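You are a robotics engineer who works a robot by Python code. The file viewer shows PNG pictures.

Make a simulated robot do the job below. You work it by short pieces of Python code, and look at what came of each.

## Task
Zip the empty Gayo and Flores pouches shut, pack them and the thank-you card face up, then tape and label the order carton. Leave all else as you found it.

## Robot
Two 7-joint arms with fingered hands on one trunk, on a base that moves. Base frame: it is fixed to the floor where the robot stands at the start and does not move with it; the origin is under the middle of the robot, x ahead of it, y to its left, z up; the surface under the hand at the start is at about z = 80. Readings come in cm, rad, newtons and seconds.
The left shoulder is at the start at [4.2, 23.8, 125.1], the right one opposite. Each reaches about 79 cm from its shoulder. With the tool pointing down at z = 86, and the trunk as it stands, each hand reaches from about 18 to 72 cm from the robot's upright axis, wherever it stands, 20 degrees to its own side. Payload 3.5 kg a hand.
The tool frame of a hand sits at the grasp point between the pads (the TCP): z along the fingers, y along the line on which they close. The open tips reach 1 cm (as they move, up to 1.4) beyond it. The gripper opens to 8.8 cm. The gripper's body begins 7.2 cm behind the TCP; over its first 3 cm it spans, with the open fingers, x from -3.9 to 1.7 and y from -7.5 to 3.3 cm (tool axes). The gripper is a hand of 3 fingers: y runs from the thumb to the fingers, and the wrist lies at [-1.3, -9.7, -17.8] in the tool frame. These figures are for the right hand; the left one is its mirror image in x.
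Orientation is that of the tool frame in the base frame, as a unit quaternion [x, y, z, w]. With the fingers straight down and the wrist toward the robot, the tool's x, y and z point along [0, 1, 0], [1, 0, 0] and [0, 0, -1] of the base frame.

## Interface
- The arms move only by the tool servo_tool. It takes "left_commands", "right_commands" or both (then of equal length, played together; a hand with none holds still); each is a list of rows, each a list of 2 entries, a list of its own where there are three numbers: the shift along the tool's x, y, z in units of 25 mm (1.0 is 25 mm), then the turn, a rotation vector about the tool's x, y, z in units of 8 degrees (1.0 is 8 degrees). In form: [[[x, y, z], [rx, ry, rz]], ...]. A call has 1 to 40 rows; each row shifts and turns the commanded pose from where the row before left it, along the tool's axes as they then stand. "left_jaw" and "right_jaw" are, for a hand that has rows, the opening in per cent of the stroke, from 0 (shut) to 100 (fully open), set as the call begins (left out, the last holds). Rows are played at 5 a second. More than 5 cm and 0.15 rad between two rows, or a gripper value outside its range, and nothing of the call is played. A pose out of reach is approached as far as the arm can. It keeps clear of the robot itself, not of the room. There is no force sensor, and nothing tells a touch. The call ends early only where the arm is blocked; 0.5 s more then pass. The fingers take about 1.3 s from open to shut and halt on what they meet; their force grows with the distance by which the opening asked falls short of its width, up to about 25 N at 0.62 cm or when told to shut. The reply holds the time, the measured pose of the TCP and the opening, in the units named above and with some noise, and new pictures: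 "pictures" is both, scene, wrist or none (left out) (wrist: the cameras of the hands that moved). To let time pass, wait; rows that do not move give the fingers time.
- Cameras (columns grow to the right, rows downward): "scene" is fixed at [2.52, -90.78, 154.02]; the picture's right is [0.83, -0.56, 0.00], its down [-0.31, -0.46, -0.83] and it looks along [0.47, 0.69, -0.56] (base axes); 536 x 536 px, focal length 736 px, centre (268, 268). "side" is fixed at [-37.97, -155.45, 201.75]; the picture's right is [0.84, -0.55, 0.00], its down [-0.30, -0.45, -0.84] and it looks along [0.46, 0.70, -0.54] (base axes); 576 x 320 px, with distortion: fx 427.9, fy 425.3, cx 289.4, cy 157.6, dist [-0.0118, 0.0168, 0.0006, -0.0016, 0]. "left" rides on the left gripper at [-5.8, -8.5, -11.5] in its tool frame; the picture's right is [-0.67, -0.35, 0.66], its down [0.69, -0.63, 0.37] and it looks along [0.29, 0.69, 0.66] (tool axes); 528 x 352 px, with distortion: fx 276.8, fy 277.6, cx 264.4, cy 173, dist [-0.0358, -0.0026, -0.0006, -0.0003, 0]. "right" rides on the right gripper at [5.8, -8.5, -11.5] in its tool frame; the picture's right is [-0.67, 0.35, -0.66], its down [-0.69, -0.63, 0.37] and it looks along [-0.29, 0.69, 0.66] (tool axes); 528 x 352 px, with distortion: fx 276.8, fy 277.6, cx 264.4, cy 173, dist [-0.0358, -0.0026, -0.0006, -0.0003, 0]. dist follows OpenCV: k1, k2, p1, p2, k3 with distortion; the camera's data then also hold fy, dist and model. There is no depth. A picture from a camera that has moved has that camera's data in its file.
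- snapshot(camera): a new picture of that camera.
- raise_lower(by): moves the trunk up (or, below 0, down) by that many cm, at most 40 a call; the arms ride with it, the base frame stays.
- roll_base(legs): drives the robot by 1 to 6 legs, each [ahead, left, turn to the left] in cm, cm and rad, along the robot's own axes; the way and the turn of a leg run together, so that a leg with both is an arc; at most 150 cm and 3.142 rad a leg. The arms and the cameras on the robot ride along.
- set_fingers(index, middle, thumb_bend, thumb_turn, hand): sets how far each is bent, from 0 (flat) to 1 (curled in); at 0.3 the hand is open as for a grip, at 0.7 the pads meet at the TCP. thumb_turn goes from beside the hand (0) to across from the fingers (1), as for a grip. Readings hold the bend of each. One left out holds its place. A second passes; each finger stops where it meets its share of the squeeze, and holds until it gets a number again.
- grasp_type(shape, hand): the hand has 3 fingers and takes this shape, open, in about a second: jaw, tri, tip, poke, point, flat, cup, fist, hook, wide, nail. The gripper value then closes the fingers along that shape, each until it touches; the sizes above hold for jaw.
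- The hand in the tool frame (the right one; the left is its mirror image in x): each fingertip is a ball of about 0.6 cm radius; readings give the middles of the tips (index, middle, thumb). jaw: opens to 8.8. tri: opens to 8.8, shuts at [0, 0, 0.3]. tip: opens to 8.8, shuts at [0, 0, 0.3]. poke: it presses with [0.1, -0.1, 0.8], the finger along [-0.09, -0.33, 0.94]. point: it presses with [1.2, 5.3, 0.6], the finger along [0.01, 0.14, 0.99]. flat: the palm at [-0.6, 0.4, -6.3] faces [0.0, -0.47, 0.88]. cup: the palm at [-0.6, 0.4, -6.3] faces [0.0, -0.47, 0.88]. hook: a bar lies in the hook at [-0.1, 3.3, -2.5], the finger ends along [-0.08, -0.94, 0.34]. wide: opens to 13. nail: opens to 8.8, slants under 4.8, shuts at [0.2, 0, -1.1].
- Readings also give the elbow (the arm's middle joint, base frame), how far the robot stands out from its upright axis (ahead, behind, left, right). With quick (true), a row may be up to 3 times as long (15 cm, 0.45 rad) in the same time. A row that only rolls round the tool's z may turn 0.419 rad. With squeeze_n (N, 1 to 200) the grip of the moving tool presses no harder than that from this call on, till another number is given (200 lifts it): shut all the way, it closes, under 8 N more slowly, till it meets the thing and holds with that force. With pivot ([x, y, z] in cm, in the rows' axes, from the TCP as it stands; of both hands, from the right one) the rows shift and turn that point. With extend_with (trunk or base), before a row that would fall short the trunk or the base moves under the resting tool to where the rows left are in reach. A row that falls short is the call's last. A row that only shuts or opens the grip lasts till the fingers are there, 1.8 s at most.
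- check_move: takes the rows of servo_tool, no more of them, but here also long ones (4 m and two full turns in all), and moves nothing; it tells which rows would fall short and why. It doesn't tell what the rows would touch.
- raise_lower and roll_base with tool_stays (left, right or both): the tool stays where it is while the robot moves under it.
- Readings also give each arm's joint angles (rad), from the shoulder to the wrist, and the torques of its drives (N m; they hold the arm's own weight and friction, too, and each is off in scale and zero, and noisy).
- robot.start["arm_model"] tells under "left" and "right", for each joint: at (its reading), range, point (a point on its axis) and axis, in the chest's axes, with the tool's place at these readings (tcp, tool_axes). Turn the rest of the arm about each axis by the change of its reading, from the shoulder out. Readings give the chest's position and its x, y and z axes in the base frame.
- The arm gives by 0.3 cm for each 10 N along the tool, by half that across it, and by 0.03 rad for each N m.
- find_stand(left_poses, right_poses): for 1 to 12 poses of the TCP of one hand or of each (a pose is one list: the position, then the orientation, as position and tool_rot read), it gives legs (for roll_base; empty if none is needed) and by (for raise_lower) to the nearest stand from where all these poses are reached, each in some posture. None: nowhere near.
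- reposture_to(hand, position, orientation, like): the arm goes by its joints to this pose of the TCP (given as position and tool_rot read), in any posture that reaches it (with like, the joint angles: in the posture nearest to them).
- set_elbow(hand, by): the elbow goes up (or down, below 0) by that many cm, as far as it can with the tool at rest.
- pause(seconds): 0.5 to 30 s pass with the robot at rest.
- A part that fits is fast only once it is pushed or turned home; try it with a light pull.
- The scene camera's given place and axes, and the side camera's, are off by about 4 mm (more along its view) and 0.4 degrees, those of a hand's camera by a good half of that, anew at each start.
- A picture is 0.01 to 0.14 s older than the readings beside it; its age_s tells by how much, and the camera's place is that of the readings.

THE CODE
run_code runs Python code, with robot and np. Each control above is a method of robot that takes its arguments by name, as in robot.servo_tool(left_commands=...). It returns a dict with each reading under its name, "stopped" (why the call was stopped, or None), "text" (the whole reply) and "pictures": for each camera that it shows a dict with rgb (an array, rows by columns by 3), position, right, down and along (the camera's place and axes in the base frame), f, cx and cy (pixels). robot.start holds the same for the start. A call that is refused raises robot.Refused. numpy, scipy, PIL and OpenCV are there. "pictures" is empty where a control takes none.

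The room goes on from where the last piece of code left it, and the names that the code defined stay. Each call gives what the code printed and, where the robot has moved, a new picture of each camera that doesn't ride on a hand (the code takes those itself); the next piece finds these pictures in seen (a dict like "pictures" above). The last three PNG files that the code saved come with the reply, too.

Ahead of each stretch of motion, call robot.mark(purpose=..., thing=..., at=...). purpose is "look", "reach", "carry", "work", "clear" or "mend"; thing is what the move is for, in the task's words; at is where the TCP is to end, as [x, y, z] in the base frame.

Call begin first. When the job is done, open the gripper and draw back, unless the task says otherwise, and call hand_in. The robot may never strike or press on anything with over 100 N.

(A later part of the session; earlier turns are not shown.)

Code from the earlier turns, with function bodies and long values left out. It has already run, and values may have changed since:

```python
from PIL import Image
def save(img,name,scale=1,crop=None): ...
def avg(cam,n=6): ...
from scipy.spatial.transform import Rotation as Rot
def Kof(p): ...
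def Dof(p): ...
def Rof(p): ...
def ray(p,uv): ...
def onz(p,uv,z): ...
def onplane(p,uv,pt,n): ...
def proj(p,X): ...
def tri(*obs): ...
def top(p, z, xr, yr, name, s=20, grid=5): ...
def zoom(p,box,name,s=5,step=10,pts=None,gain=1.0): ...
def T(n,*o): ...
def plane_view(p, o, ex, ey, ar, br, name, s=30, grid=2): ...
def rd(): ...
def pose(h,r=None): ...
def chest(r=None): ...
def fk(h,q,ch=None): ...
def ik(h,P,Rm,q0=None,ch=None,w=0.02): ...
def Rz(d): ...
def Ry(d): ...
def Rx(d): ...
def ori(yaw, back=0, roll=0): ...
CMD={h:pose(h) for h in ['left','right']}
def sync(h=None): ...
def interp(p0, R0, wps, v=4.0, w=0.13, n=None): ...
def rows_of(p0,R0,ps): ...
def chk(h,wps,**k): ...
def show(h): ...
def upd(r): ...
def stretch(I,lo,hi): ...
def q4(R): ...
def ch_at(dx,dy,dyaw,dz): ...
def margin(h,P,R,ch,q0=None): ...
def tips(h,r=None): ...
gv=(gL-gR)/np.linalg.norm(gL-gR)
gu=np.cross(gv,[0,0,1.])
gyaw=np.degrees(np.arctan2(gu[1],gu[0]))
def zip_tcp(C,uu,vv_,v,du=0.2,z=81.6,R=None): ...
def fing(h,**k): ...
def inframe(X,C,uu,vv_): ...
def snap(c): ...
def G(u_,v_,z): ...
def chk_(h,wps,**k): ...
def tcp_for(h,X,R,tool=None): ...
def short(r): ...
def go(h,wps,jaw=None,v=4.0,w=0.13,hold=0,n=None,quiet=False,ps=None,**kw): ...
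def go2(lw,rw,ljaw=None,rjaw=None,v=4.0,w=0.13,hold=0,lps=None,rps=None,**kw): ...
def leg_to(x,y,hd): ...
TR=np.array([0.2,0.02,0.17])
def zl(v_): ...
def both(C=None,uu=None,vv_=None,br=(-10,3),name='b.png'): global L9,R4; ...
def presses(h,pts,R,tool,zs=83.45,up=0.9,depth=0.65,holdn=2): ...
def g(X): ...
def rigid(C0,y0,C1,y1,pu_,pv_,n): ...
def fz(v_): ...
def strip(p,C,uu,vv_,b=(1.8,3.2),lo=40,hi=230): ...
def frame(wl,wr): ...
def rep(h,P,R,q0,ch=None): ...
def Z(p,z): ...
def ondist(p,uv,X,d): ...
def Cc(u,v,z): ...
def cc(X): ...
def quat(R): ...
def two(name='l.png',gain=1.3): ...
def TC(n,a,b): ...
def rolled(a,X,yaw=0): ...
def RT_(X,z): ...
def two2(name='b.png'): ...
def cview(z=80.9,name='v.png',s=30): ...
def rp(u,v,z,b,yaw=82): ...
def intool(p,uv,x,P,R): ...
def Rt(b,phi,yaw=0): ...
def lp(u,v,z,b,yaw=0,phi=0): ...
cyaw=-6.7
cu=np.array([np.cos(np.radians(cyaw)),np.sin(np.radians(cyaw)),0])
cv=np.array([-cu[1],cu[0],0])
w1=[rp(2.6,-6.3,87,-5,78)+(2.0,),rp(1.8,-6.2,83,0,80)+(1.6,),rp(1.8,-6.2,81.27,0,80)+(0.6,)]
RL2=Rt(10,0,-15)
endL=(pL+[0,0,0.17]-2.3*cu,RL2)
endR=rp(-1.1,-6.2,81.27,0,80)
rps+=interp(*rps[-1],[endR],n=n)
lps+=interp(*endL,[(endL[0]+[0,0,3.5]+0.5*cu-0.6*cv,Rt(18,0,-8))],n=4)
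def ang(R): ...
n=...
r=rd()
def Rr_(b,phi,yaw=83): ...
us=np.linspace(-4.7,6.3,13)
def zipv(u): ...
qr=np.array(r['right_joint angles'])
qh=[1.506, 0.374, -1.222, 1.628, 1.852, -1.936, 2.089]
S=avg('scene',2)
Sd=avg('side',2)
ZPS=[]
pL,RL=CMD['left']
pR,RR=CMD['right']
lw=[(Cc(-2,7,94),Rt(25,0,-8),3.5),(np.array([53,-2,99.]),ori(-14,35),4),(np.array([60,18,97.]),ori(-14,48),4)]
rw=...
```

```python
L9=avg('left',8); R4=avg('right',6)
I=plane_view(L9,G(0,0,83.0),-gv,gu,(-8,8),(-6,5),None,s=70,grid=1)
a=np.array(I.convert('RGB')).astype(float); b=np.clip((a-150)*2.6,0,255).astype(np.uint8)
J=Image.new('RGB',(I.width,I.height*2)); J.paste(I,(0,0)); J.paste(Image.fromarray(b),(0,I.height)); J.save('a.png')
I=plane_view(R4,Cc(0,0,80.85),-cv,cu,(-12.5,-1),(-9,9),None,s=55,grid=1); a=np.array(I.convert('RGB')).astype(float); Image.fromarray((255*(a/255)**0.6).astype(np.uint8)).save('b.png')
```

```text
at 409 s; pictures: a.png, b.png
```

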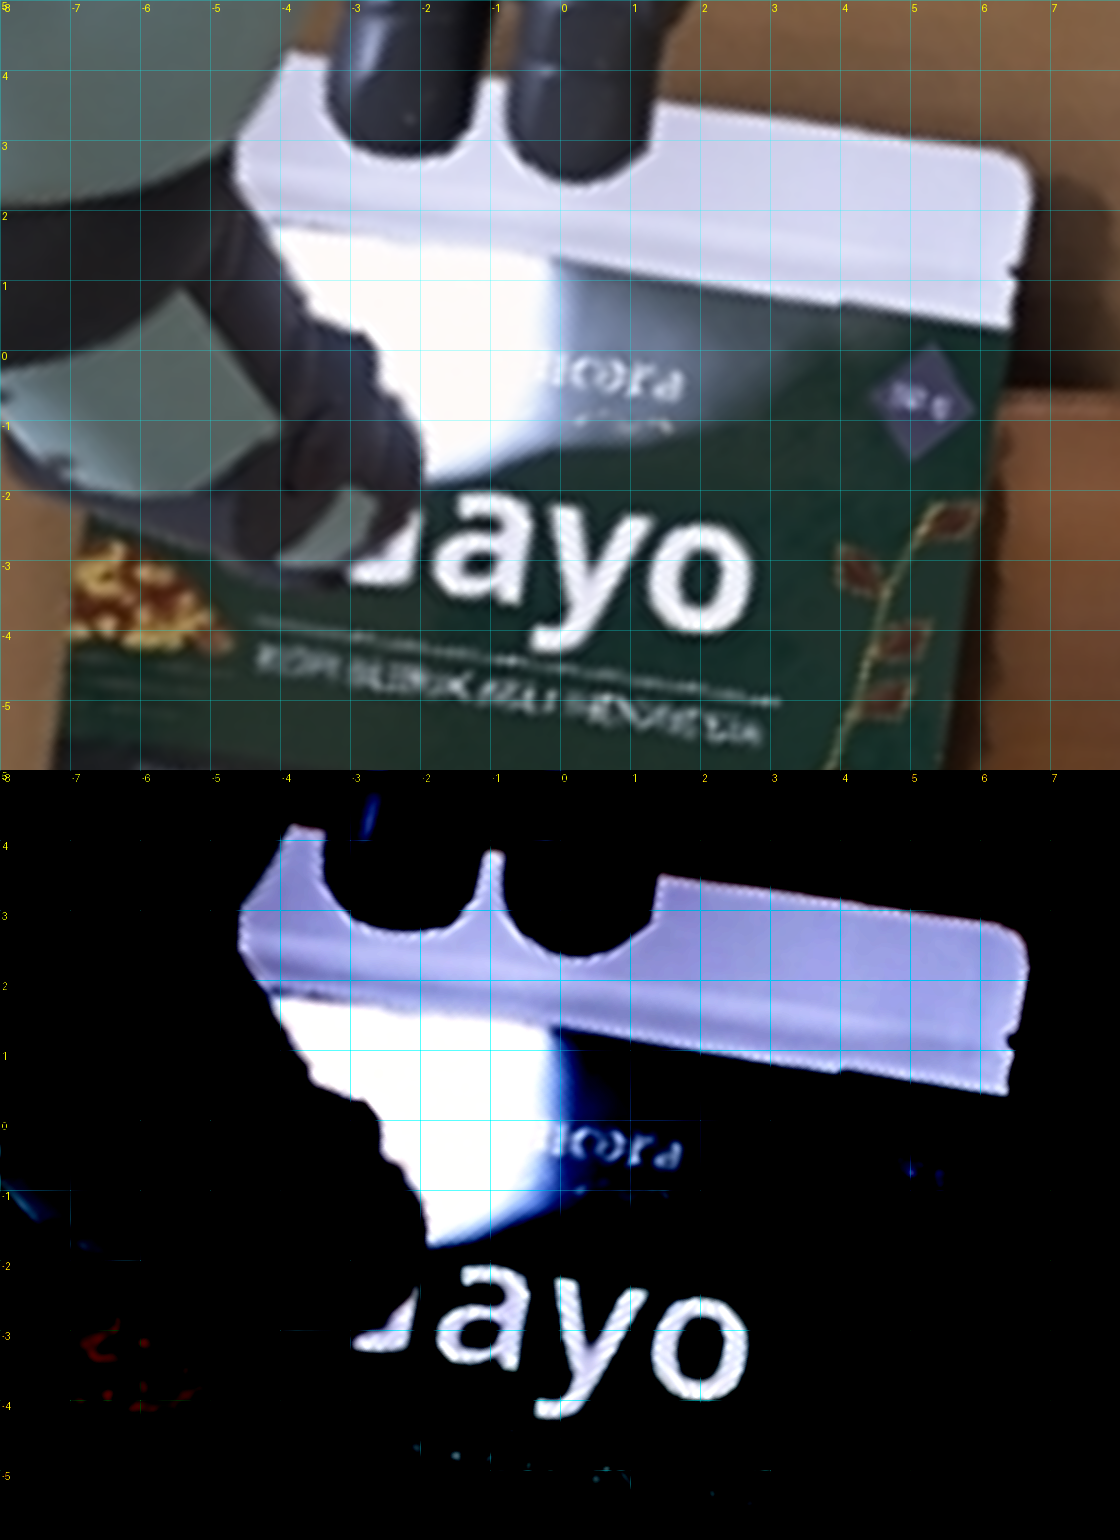

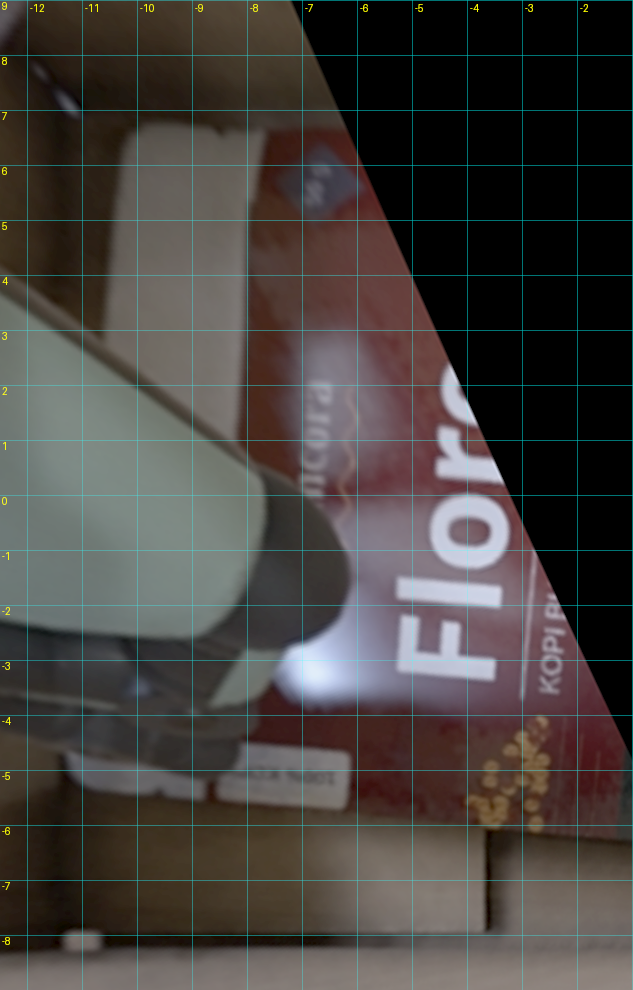

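```python
us=np.linspace(-4.9,6.0,13)
def zipv(u): return 9.0+(u+5.5)*(8.1-9.0)/12.1
ZPS=[]
for u in us:
    t_=(u+4.9)/10.9
    R_=Rr_(-14+6*t_,14-25*t_)
    a=tcp_for('right',Cc(u-0.3,zipv(u)+0.2,82.3),R_,TR); b=tcp_for('right',Cc(u-0.3,zipv(u)+0.2,80.85),R_,TR)
    ZPS.append([(a,R_),(b,R_),(b,R_),(b,R_),(a,R_)])
robot.mark(purpose='work',thing='zip of the Flores pouch',at=list(map(float,ZPS[-1][1][0])))
ps=interp(*CMD['right'],[ZPS[0][0]],v=1.0)+ZPS[0][1:]
for k in range(1,6): ps+=ZPS[k]
ps+=ZPS[6][:3]
go('right',None,ps=ps,squeeze_n=200)
print(cc(tips('right')[0]), 'target',us[6],zipv(us[6]))
R4=snap('right')
ps=[ZPS[6][4]]
go('right',None,ps=ps,quiet=True)
I=plane_view(R4,Cc(0,0,80.85),-cv,cu,(-12.5,-1),(-9,9),None,s=55,grid=1); a=np.array(I.convert('RGB')).astype(float); Image.fromarray((255*(a/255)**0.6).astype(np.uint8)).save('b.png')
```

```text
right t 416.4 pos [ 52.71 -13.75  81.52] err [ 0.22 -0.03  0.51] rot err deg [ 0.17 -0.23 -0.31] w 0.01 bend [0.71, 0.93, 1.0, 1.0] tips [[0.18, -0.14, 0.17], [-0.67, -0.37, -3.87], [0.48, -0.26, -3.48]] 
  q [0.572, 0.595, -0.627, 1.658, 1.765, -1.306, -0.536] tq [4.88, 2.85, 0.68, 0.34, -1.47, -1.01, -0.16] elbow [28.88, -43.04, 96.51] stopped None
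[ 0.49  8.59 81.33] target 0.5499999999999998 8.55
at 417 s; pictures: scene, side, b.png
```

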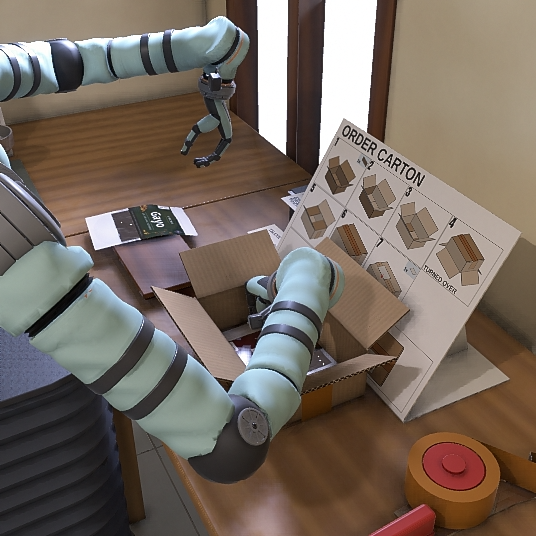

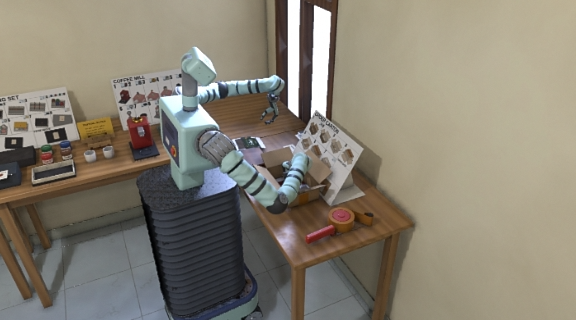

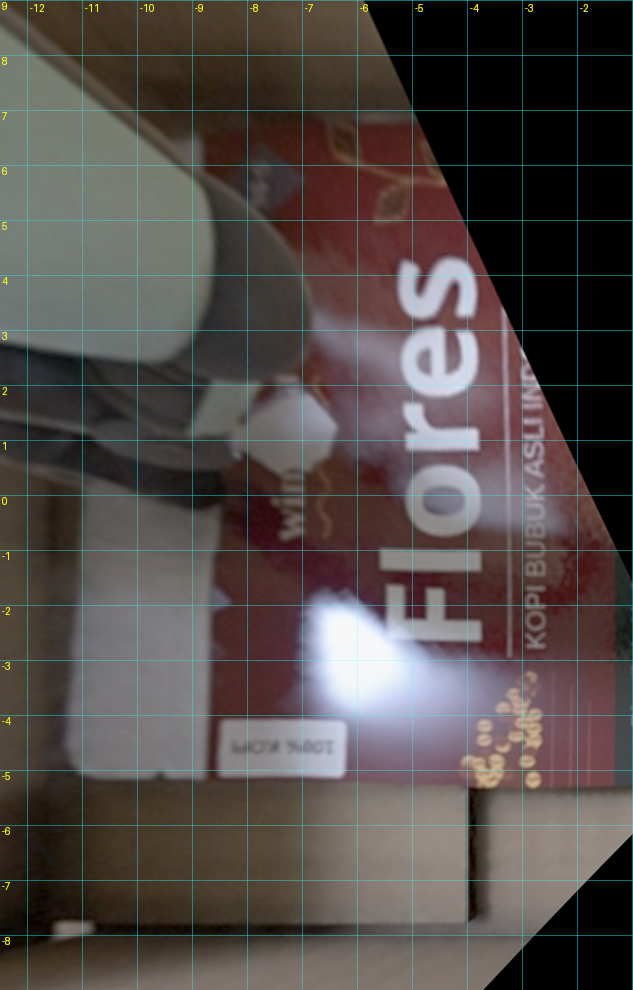

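```python
ps=[]
for u in np.linspace(1.3,6.2,6):
    t_=(u+4.9)/11.1
    R_=Rr_(-12,14-25*t_)
    a=tcp_for('right',Cc(u-0.25,9.1,82.3),R_,TR); b=tcp_for('right',Cc(u-0.25,9.1,80.85),R_,TR)
    ps+=[(a,R_),(b,R_),(b,R_),(b,R_),(a,R_)]
ps+=interp(a,R_,[(a+[0,0,2.5]-1.5*cv-0.5*cu,R_,1.4)])
go('right',None,ps=ps)
R4=snap('right')
I=plane_view(R4,Cc(0,0,80.85),-cv,cu,(-12.5,-1),(-9,9),None,s=55,grid=1); a=np.array(I.convert('RGB')).astype(float); Image.fromarray((255*(a/255)**0.6).astype(np.uint8)).save('b.png')
zoom(R4,(0,0,528,352),'a.png',s=2,step=40,gain=1.4)
```

```text
right t 424.3 pos [ 57.69 -15.43  85.03] err [0.21 0.05 0.03] rot err deg [-0.12  0.07  0.05] w 0.01 bend [0.71, 0.93, 1.0, 1.0] tips [[0.25, 0.07, 0.26], [-0.65, -0.29, -4.07], [0.48, -0.26, -3.48]] 
  q [0.592, 0.607, -0.538, 1.693, 1.658, -1.248, -0.613] tq [9.26, 2.16, 5.5, 4.25, 0.52, 0.22, 0.0] elbow [29.45, -42.98, 97.4] stopped None
at 424 s; pictures: scene, side, b.png, a.png
```

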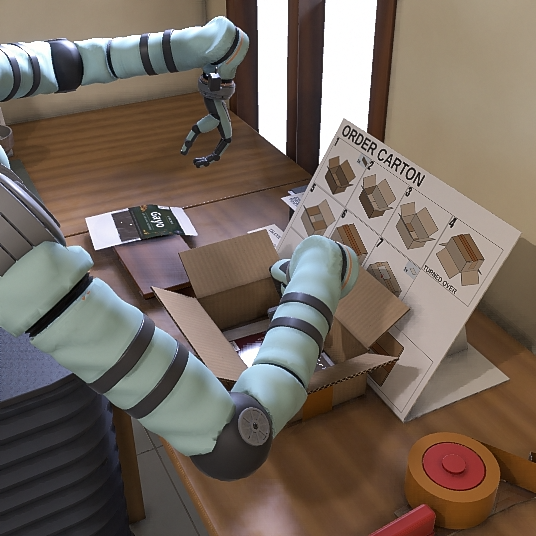

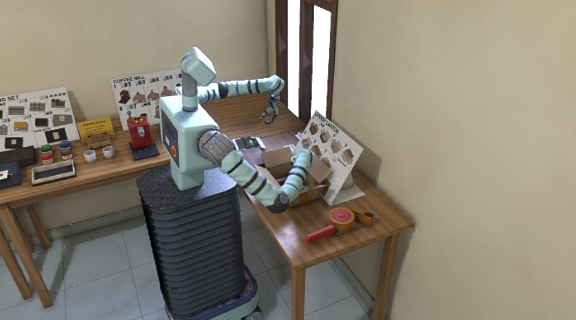

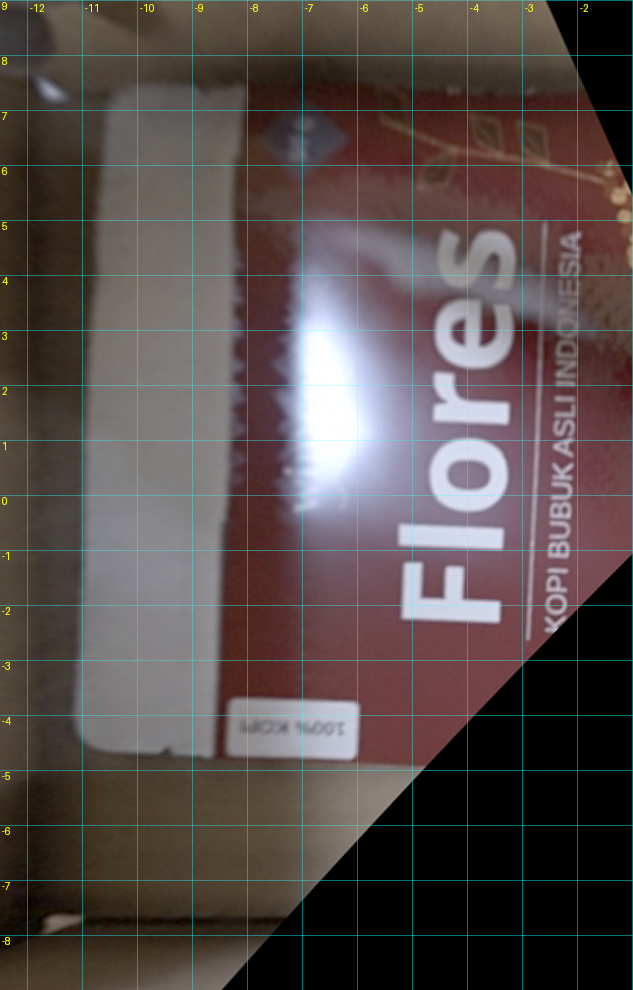

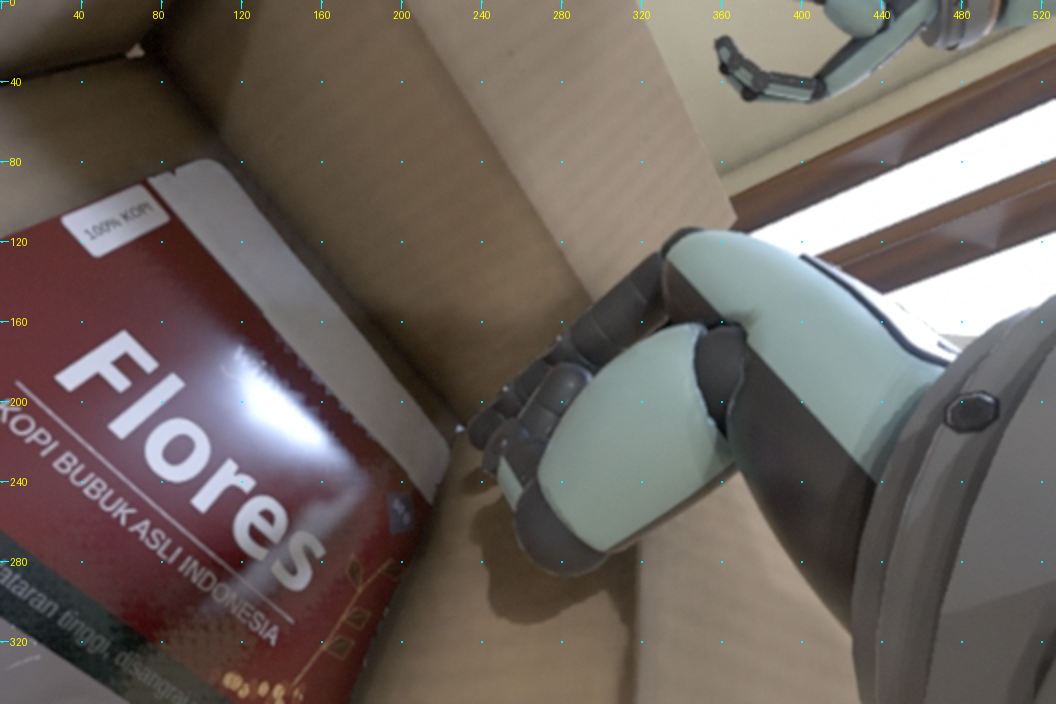

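```python
pR,RR=CMD['right']
rw=[(Cc(4,3,95),Rr_(0,-4),3.5),(np.array([50,-36,99.]),ori(50,0),4),(np.array([47,-47,96.]),ori(15,-5),4)]
print(chk_('right',rw))
robot.mark(purpose='clear',thing='Flores pouch',at=[47,-47,96])
go('right',rw)
lg=leg_to(8.9,-16.8,-0.125); print(lg)
robot.mark(purpose='reach',thing='Gayo pouch',at=[58.5,22,83.2])
r=upd(robot.roll_base(legs=[lg] if np.ndim(lg)==1 else lg,tool_stays='left')); print(r['stopped'],r['robot x, y, heading'],r['chest position']); sync()
show('left'); show('right')
L9=avg('left',4)
plane_view(L9,G(0,0,83.0),-gv,gu,(-10,10),(-18,6),'a.png',s=45,grid=1)
```

```text
every row is in reach
right t 428.2 pos [ 47.   -46.92  96.07] err [0.   0.08 0.07] rot err deg [0.07 0.02 0.05] w 0.01 bend [0.71, 0.93, 1.0, 1.0] tips [[0.17, 0.04, 0.3], [-0.65, -0.29, -4.07], [0.48, -0.26, -3.48]] 
  q [-0.286, 1.339, 0.311, 2.133, 1.585, -1.033, 0.363] tq [3.19, 6.45, 7.43, 1.51, 0.09, 0.22, 0.05] elbow [8.19, -57.46, 112.31] stopped None
[-0.732570768926329, -13.008251615480539, -0.062]
None [8.59, -17.07, -0.127] [8.76, -17.21, 118.37]
left t 431.6 pos [59.88 17.45 97.12] err [0. 0. 0.] rot err deg [0. 0. 0.] w 2.09 bend [0.6, 0.6, 0.61, 1.0] tips [[-0.54, 1.67, 0.26], [0.88, 1.6, 0.31], [-0.03, -1.84, 0.31]] 
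  q [0.991, 1.103, -0.639, 1.269, 2.281, -2.457, 1.107] tq [11.95, 8.5, 4.58, 1.32, -0.06, 0.01, 0.01] elbow [39.35, 25.58, 112.92] stopped None
right t 431.6 pos [ 42.19 -62.33  95.97] err [0. 0. 0.] rot err deg [0. 0. 0.] w 0.01 bend [0.71, 0.93, 1.0, 1.0] tips [[0.17, 0.04, 0.3], [-0.65, -0.29, -4.07], [0.48, -0.26, -3.48]] 
  q [-0.29, 1.34, 0.319, 2.135, 1.592, -1.035, 0.365] tq [3.12, 6.08, 7.04, 1.53, 0.01, 0.23, 0.06] elbow [3.08, -70.47, 112.32] stopped None
at 432 s; pictures: scene, side, a.png
```

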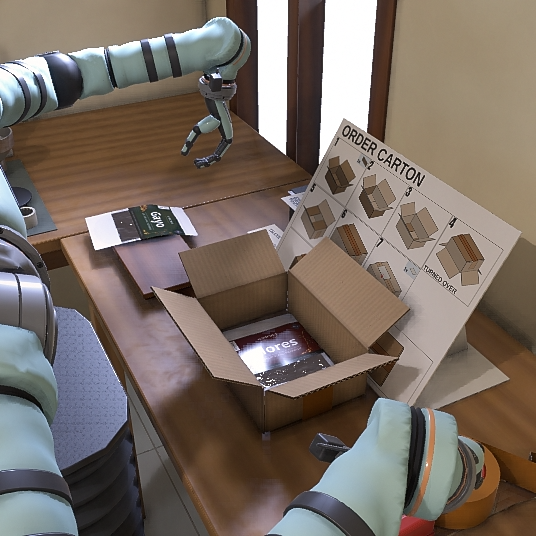

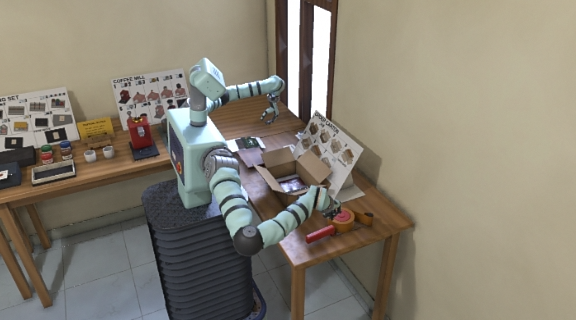

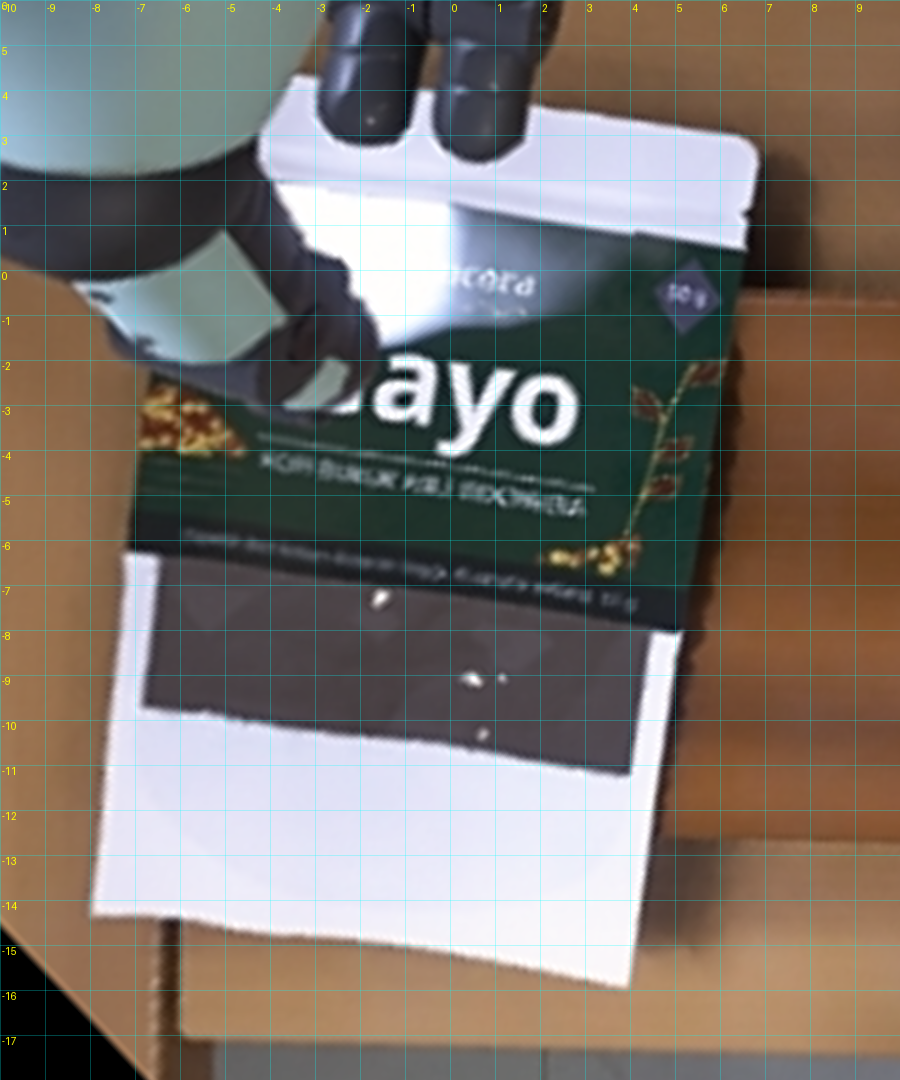

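```python
S=avg('scene',6)
zoom(S,(135,195,205,250),'c.png',s=16,step=5)
zoom(L9,(230,140,380,260),'a.png',s=7,step=10)
```

```text
at 432 s; pictures: c.png, a.png
```

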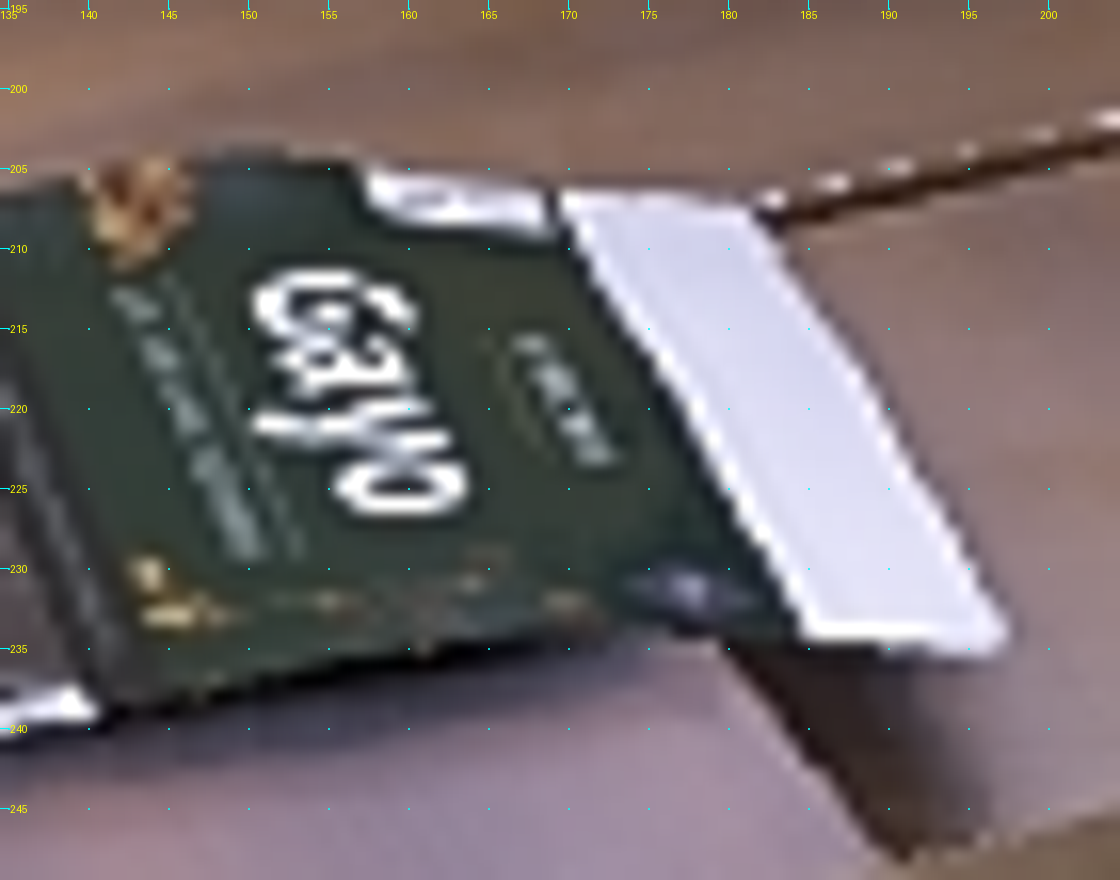

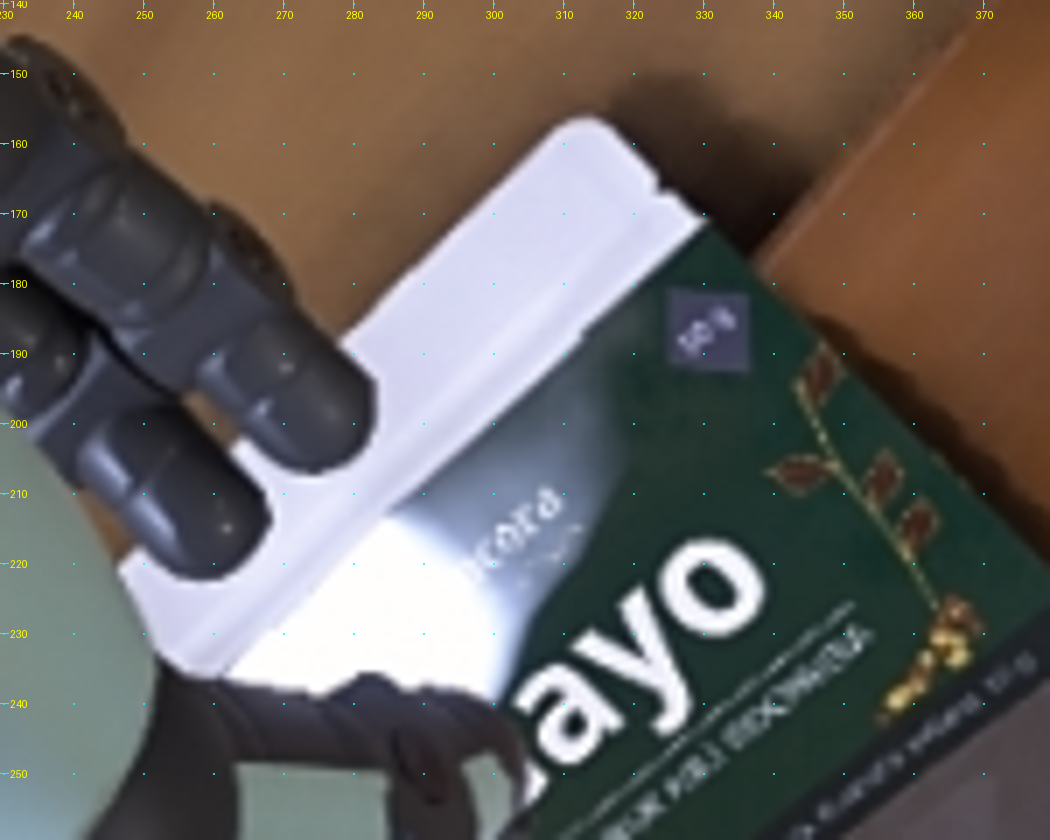

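```python
def tg(n,a,b):
    X,e=tri((L9,a),(S,b)); print(n,np.round(X,2),'g',np.round(g(X),2),np.round(e,2)); return X
tg('label TR',(330.5,171),(184.3,234.4)); tg('top R corner',(313,154),(198.2,235.4)); tg('50g',(330.5,186.5),(177.5,231.3)); tg('o',(331.5,223.3),(159.6,224.6)); tg('cora a',(308,210.5),(172.2,223))
# rack corner as the z reference
print('rack corner',tri((L9,(447,54)),(S,(0,0)))[0] if False else '', g(onz(L9,(338,178),82.72)), g(onz(S,(180,235.5),82.17)))
# top edge mid: intersect left ray with the scene plane through the top edge
def edgept(uvL,a,b):
    o=S['position']; n=np.cross(ray(S,a)[1] if isinstance(ray(S,a),tuple) else ray(S,a), ray(S,b)[1] if isinstance(ray(S,b),tuple) else ray(S,b))
    return onplane(L9,uvL,np.array(o),n)
for uv in [(279,188),(263,203),(247,220)]: 
    X=edgept(uv,(188.5,218),(191.5,224)); print('top edge',np.round(X,2),np.round(g(X),2))
for uv in [(286,212),(273,224),(300,199)]: 
    X=edgept(uv,(175.5,217),(179.5,224)); print('label edge',np.round(X,2),np.round(g(X),2))
print(gyaw)
```

```text
label TR [56.58 15.94 81.94] g [ 0.16 -6.37 81.94] [0.1 0.1]
top R corner [59.1  15.36 81.17] g [ 2.73 -6.68 81.17] [0. 0.]
50g [55.81 17.28 82.23] g [-0.75 -5.11 82.23] [0.03 0.03]
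o [53.73 20.55 82.82] g [-3.16 -2.09 82.82] [0.01 0.01]
cora a [56.48 20.83 82.13] g [-0.44 -1.51 82.13] [0.05 0.05]
rack corner  [-0.66 -6.4  82.72] [-0.91 -6.62 82.17]
top edge [60.4  20.62 81.11] [ 3.47 -1.31 81.11]
top edge [61.12 23.18 81.11] [ 3.91  1.31 81.11]
top edge [61.75 25.92 81.47] [ 4.25  4.09 81.47]
label edge [58.36 22.51 81.63] [ 1.24  0.35 81.63]
label edge [58.9  24.65 81.53] [ 1.55  2.53 81.53]
label edge [57.81 20.31 81.73] [ 0.92 -1.9  81.73]
-6.0185833329684035
at 432 s; pictures: none, as the robot has not moved
```

```python
RGy=ori(-14.3,53); dG=np.array([np.cos(np.radians(-14.3)),np.sin(np.radians(-14.3)),0])
Pg=G(1.2,-0.25,82.5); print(Pg)
RD_=lambda b: ori(cyaw-90,b)
carry=[(Pg+[0,0,4]-1*dG,ori(-14.3,57)),(Pg+[0,0,17]-8*dG,ori(-14.3,60)),(np.array([50,16,112.]),ori(-35,60)),(Cc(0,4.5,112),RD_(58)),(Cc(0,4.5,97),RD_(55)),(Cc(0,-3,92),RD_(50)),(Cc(0,-6,87),RD_(45)),(Cc(0,-8.5,90),RD_(30))]
q=np.array(rd()['left_joint angles'])
for P_,R_ in [(Pg+3.6*dG,RGy),(Pg,RGy)]+carry:
    q,t_=rep('left',P_,R_,q); print(np.round(P_),t_)
wp=[(Pg+3.8*dG+[0,0,5],RGy,3.0),(Pg+3.6*dG,RGy,1.5),(Pg,RGy,0.8)]
print(chk_('left',wp+carry))
robot.mark(purpose='reach',thing='Gayo pouch',at=list(map(float,Pg)))
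go('left',wp)
print(np.round(tips('left'),2))
L9=snap('left'); zoom(L9,(0,0,528,352),'a.png',s=2,step=40,gain=1.2)
S=avg('scene',3); zoom(S,(135,185,235,255),'c.png',s=11,step=10)
```

```text
[58.25 21.92 82.5 ]
[62. 21. 82.] e 0.0 q [ 1.01  0.81 -0.78  0.61  1.82 -1.99  0.45] marg 0.58 elbow [ 42.  19. 108.] wrist [ 70.  20. 101.]
[58. 22. 82.] e 0.0 q [ 0.86  0.97 -0.78  0.95  1.91 -2.01  0.61] marg 0.85 elbow [ 39.  24. 108.] wrist [ 67.  21. 101.]
[57. 22. 86.] e 0.0 q [ 0.91  1.04 -0.83  1.02  2.08 -2.18  0.74] marg 0.68 elbow [ 39.  25. 110.] wrist [ 67.  21. 104.]
[ 51.  24. 100.] e 0.0 q [ 1.03  1.47 -0.99  1.5   2.56 -2.36  1.04] marg 0.30 elbow [ 34.  31. 120.] wrist [ 61.  23. 117.]
[ 50.  16. 112.] e 0.0 q [ 1.98  1.46 -1.82  1.7   2.84 -2.33  0.92] marg 0.02 elbow [ 35.  27. 132.] wrist [ 59.  11. 129.]
[ 52. -18. 112.] e 0.0 q [ 2.01  0.49 -1.48  1.42  2.73 -2.32  0.6 ] marg 0.13 elbow [ 45.   0. 131.] wrist [ 52. -28. 130.]
[ 52. -18.  97.] e 0.0 q [ 1.67  0.42 -1.46  1.49  2.28 -2.09  0.55] marg 0.58 elbow [ 48.   1. 120.] wrist [ 52. -27. 115.]
[ 51. -25.  92.] e 0.0 q [ 1.6   0.18 -1.43  1.22  2.12 -1.98  0.45] marg 0.58 elbow [ 46.  -5. 116.] wrist [ 51. -33. 111.]
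[ 50. -28.  87.] e 0.0 q [ 1.5   0.08 -1.42  1.08  1.95 -1.82  0.33] marg 0.48 elbow [ 44.  -7. 113.] wrist [ 51. -34. 106.]
[ 50. -31.  90.] e 0.0 q [ 1.46  0.2  -1.28  1.27  1.87 -1.66  0.29] marg 0.60 elbow [ 46.  -3. 113.] wrist [ 51. -31. 110.]
every row is in reach
left t 434.5 pos [58.46 21.95 82.5 ] err [0.21 0.03 0.  ] rot err deg [ 0.03 -0.46 -0.27] w 2.16 bend [0.6, 0.61, 0.61, 1.0] tips [[-0.54, 1.67, 0.26], [0.87, 1.58, 0.36], [-0.03, -1.84, 0.31]] 
  q [0.792, 0.906, -0.555, 0.97, 1.808, -2.143, 0.651] tq [9.46, 8.37, 2.91, 1.36, -0.02, -0.24, -0.02] elbow [38.42, 23.14, 105.79] stopped None
[[59.11 21.23 81.01]
 [59.33 22.63 81.03]
 [57.13 22.26 83.77]]
at 435 s; pictures: scene, side, a.png, c.png
```

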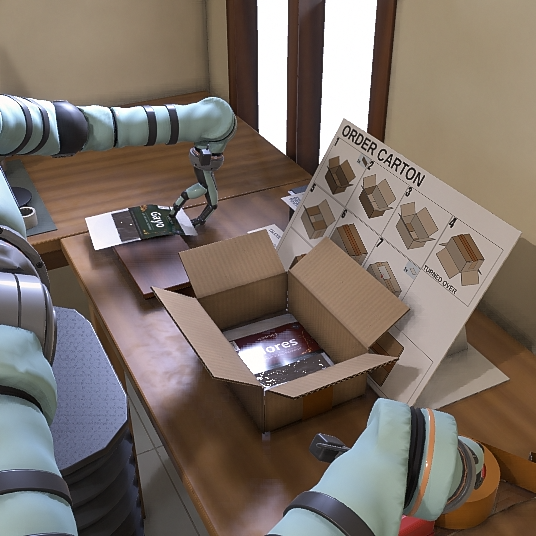

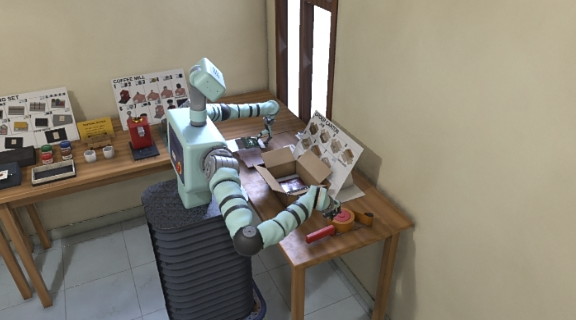

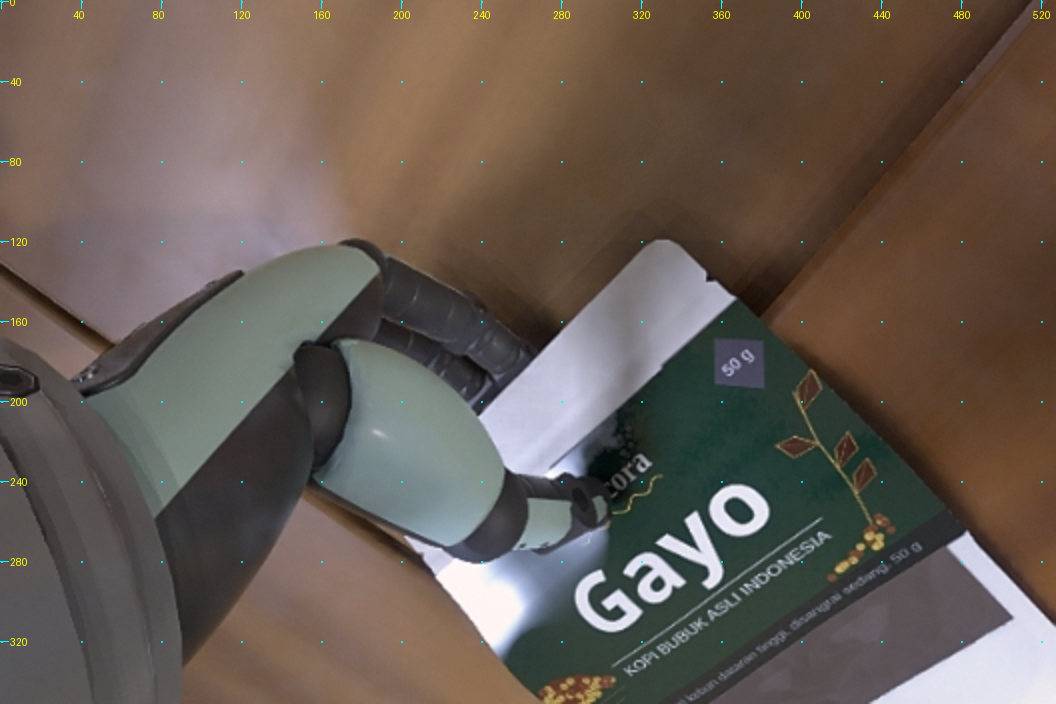

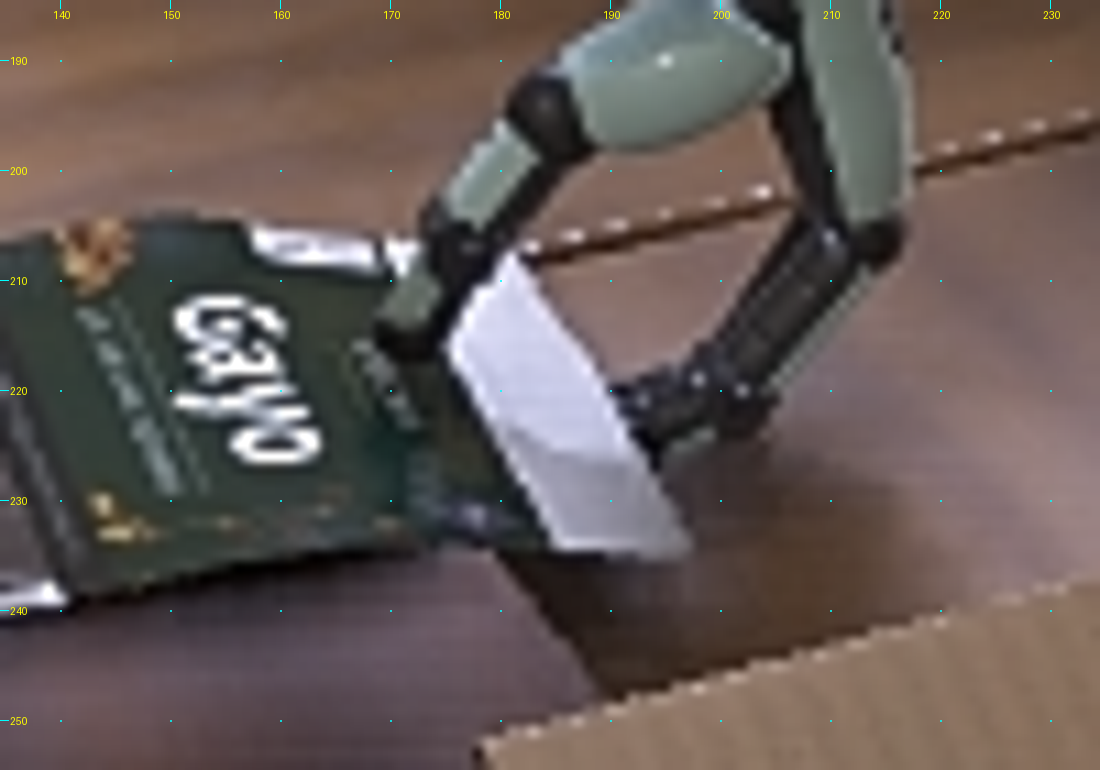

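```python
robot.mark(purpose='reach',thing='Gayo pouch',at=list(map(float,Pg-0.6*dG+[0,0,0.9])))
go('left',[(Pg-0.6*dG+[0,0,0.9],RGy,0.3)],jaw=4,hold=1,squeeze_n=8)
print(np.round(tips('left'),2))
L9=snap('left'); zoom(L9,(120,80,500,352),'a.png',s=3,step=40,gain=1.2)
S=avg('scene',3); zoom(S,(135,185,235,255),'c.png',s=11,step=10)
```

```text
left t 435.9 pos [57.76 22.27 83.45] err [0.09 0.2  0.05] rot err deg [ 0.06 -0.24 -0.28] w 0.56 bend [0.7, 0.7, 0.73, 1.0] tips [[-0.61, 0.71, 0.17], [0.88, 0.75, 0.26], [0.06, -0.56, 0.05]] 
  q [0.771, 0.941, -0.553, 1.033, 1.859, -2.178, 0.698] tq [11.58, 9.3, 4.16, 1.81, -0.03, -0.01, -0.02] elbow [37.96, 24.21, 106.2] stopped None
[[57.89 21.61 82.78]
 [58.22 23.06 82.7 ]
 [57.41 22.42 83.87]]
at 437 s; pictures: scene, side, a.png, c.png
```

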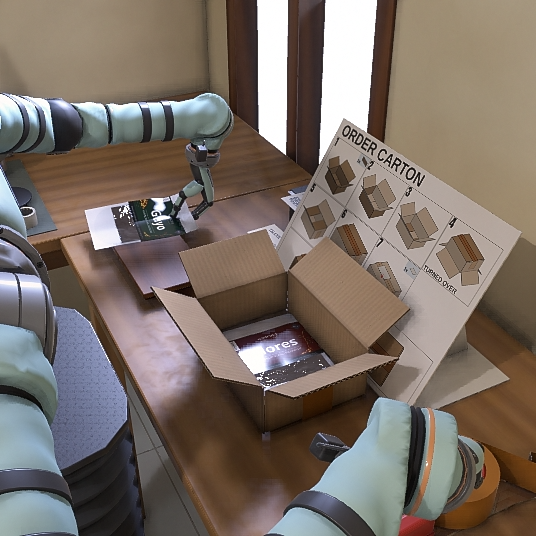

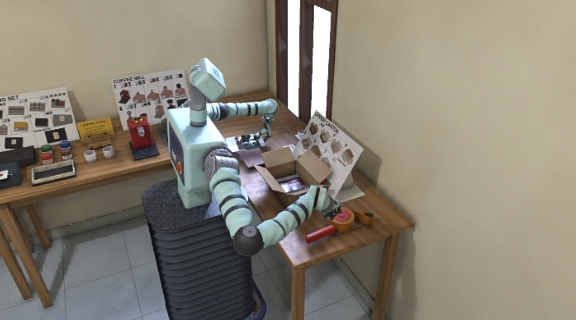

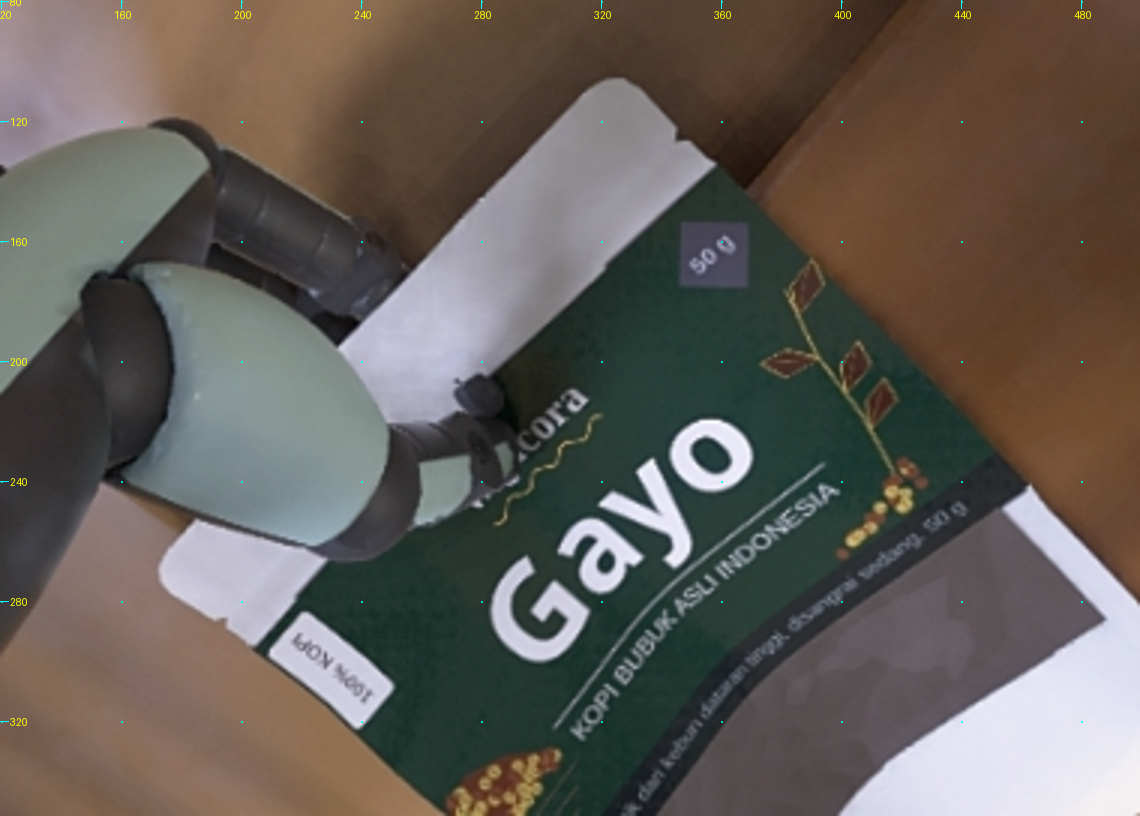

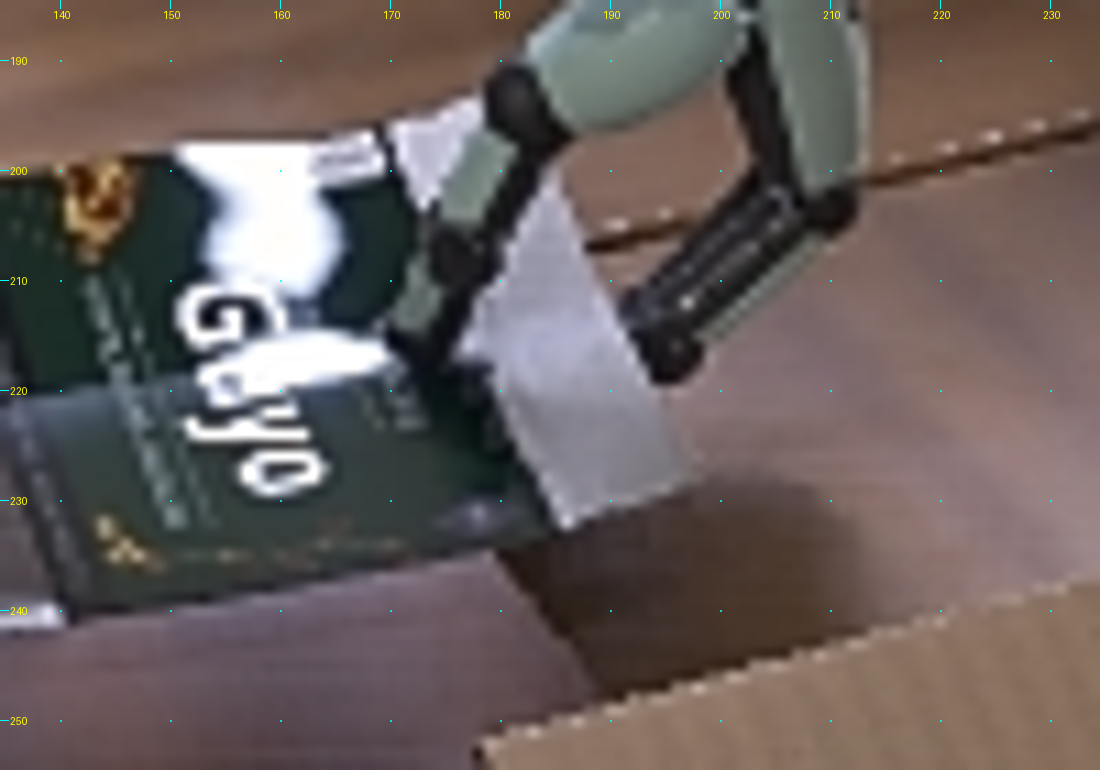

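```python
La=snap('left')
fing('left',index=0.68,middle=0.685,thumb_bend=0.69)
L9=snap('left')
J=Image.new('RGB',(1140,1632)); J.paste(zoom(La,(120,80,500,352),None,s=3,step=40,gain=1.2),(0,0)); J.paste(zoom(L9,(120,80,500,352),None,s=3,step=40,gain=1.2),(0,816)); J.save('a.png')
S=avg('scene',3); zoom(S,(80,175,235,265),'c.png',s=8,step=10)
```

```text
left t 438.0 bend [0.68, 0.68, 0.68, 1.0] w 0.14 tips [[-0.5, 0.83, 0.22], [0.92, 0.8, 0.3], [0.0, -0.7, 0.15]] None
at 439 s; pictures: scene, side, a.png, c.png
```

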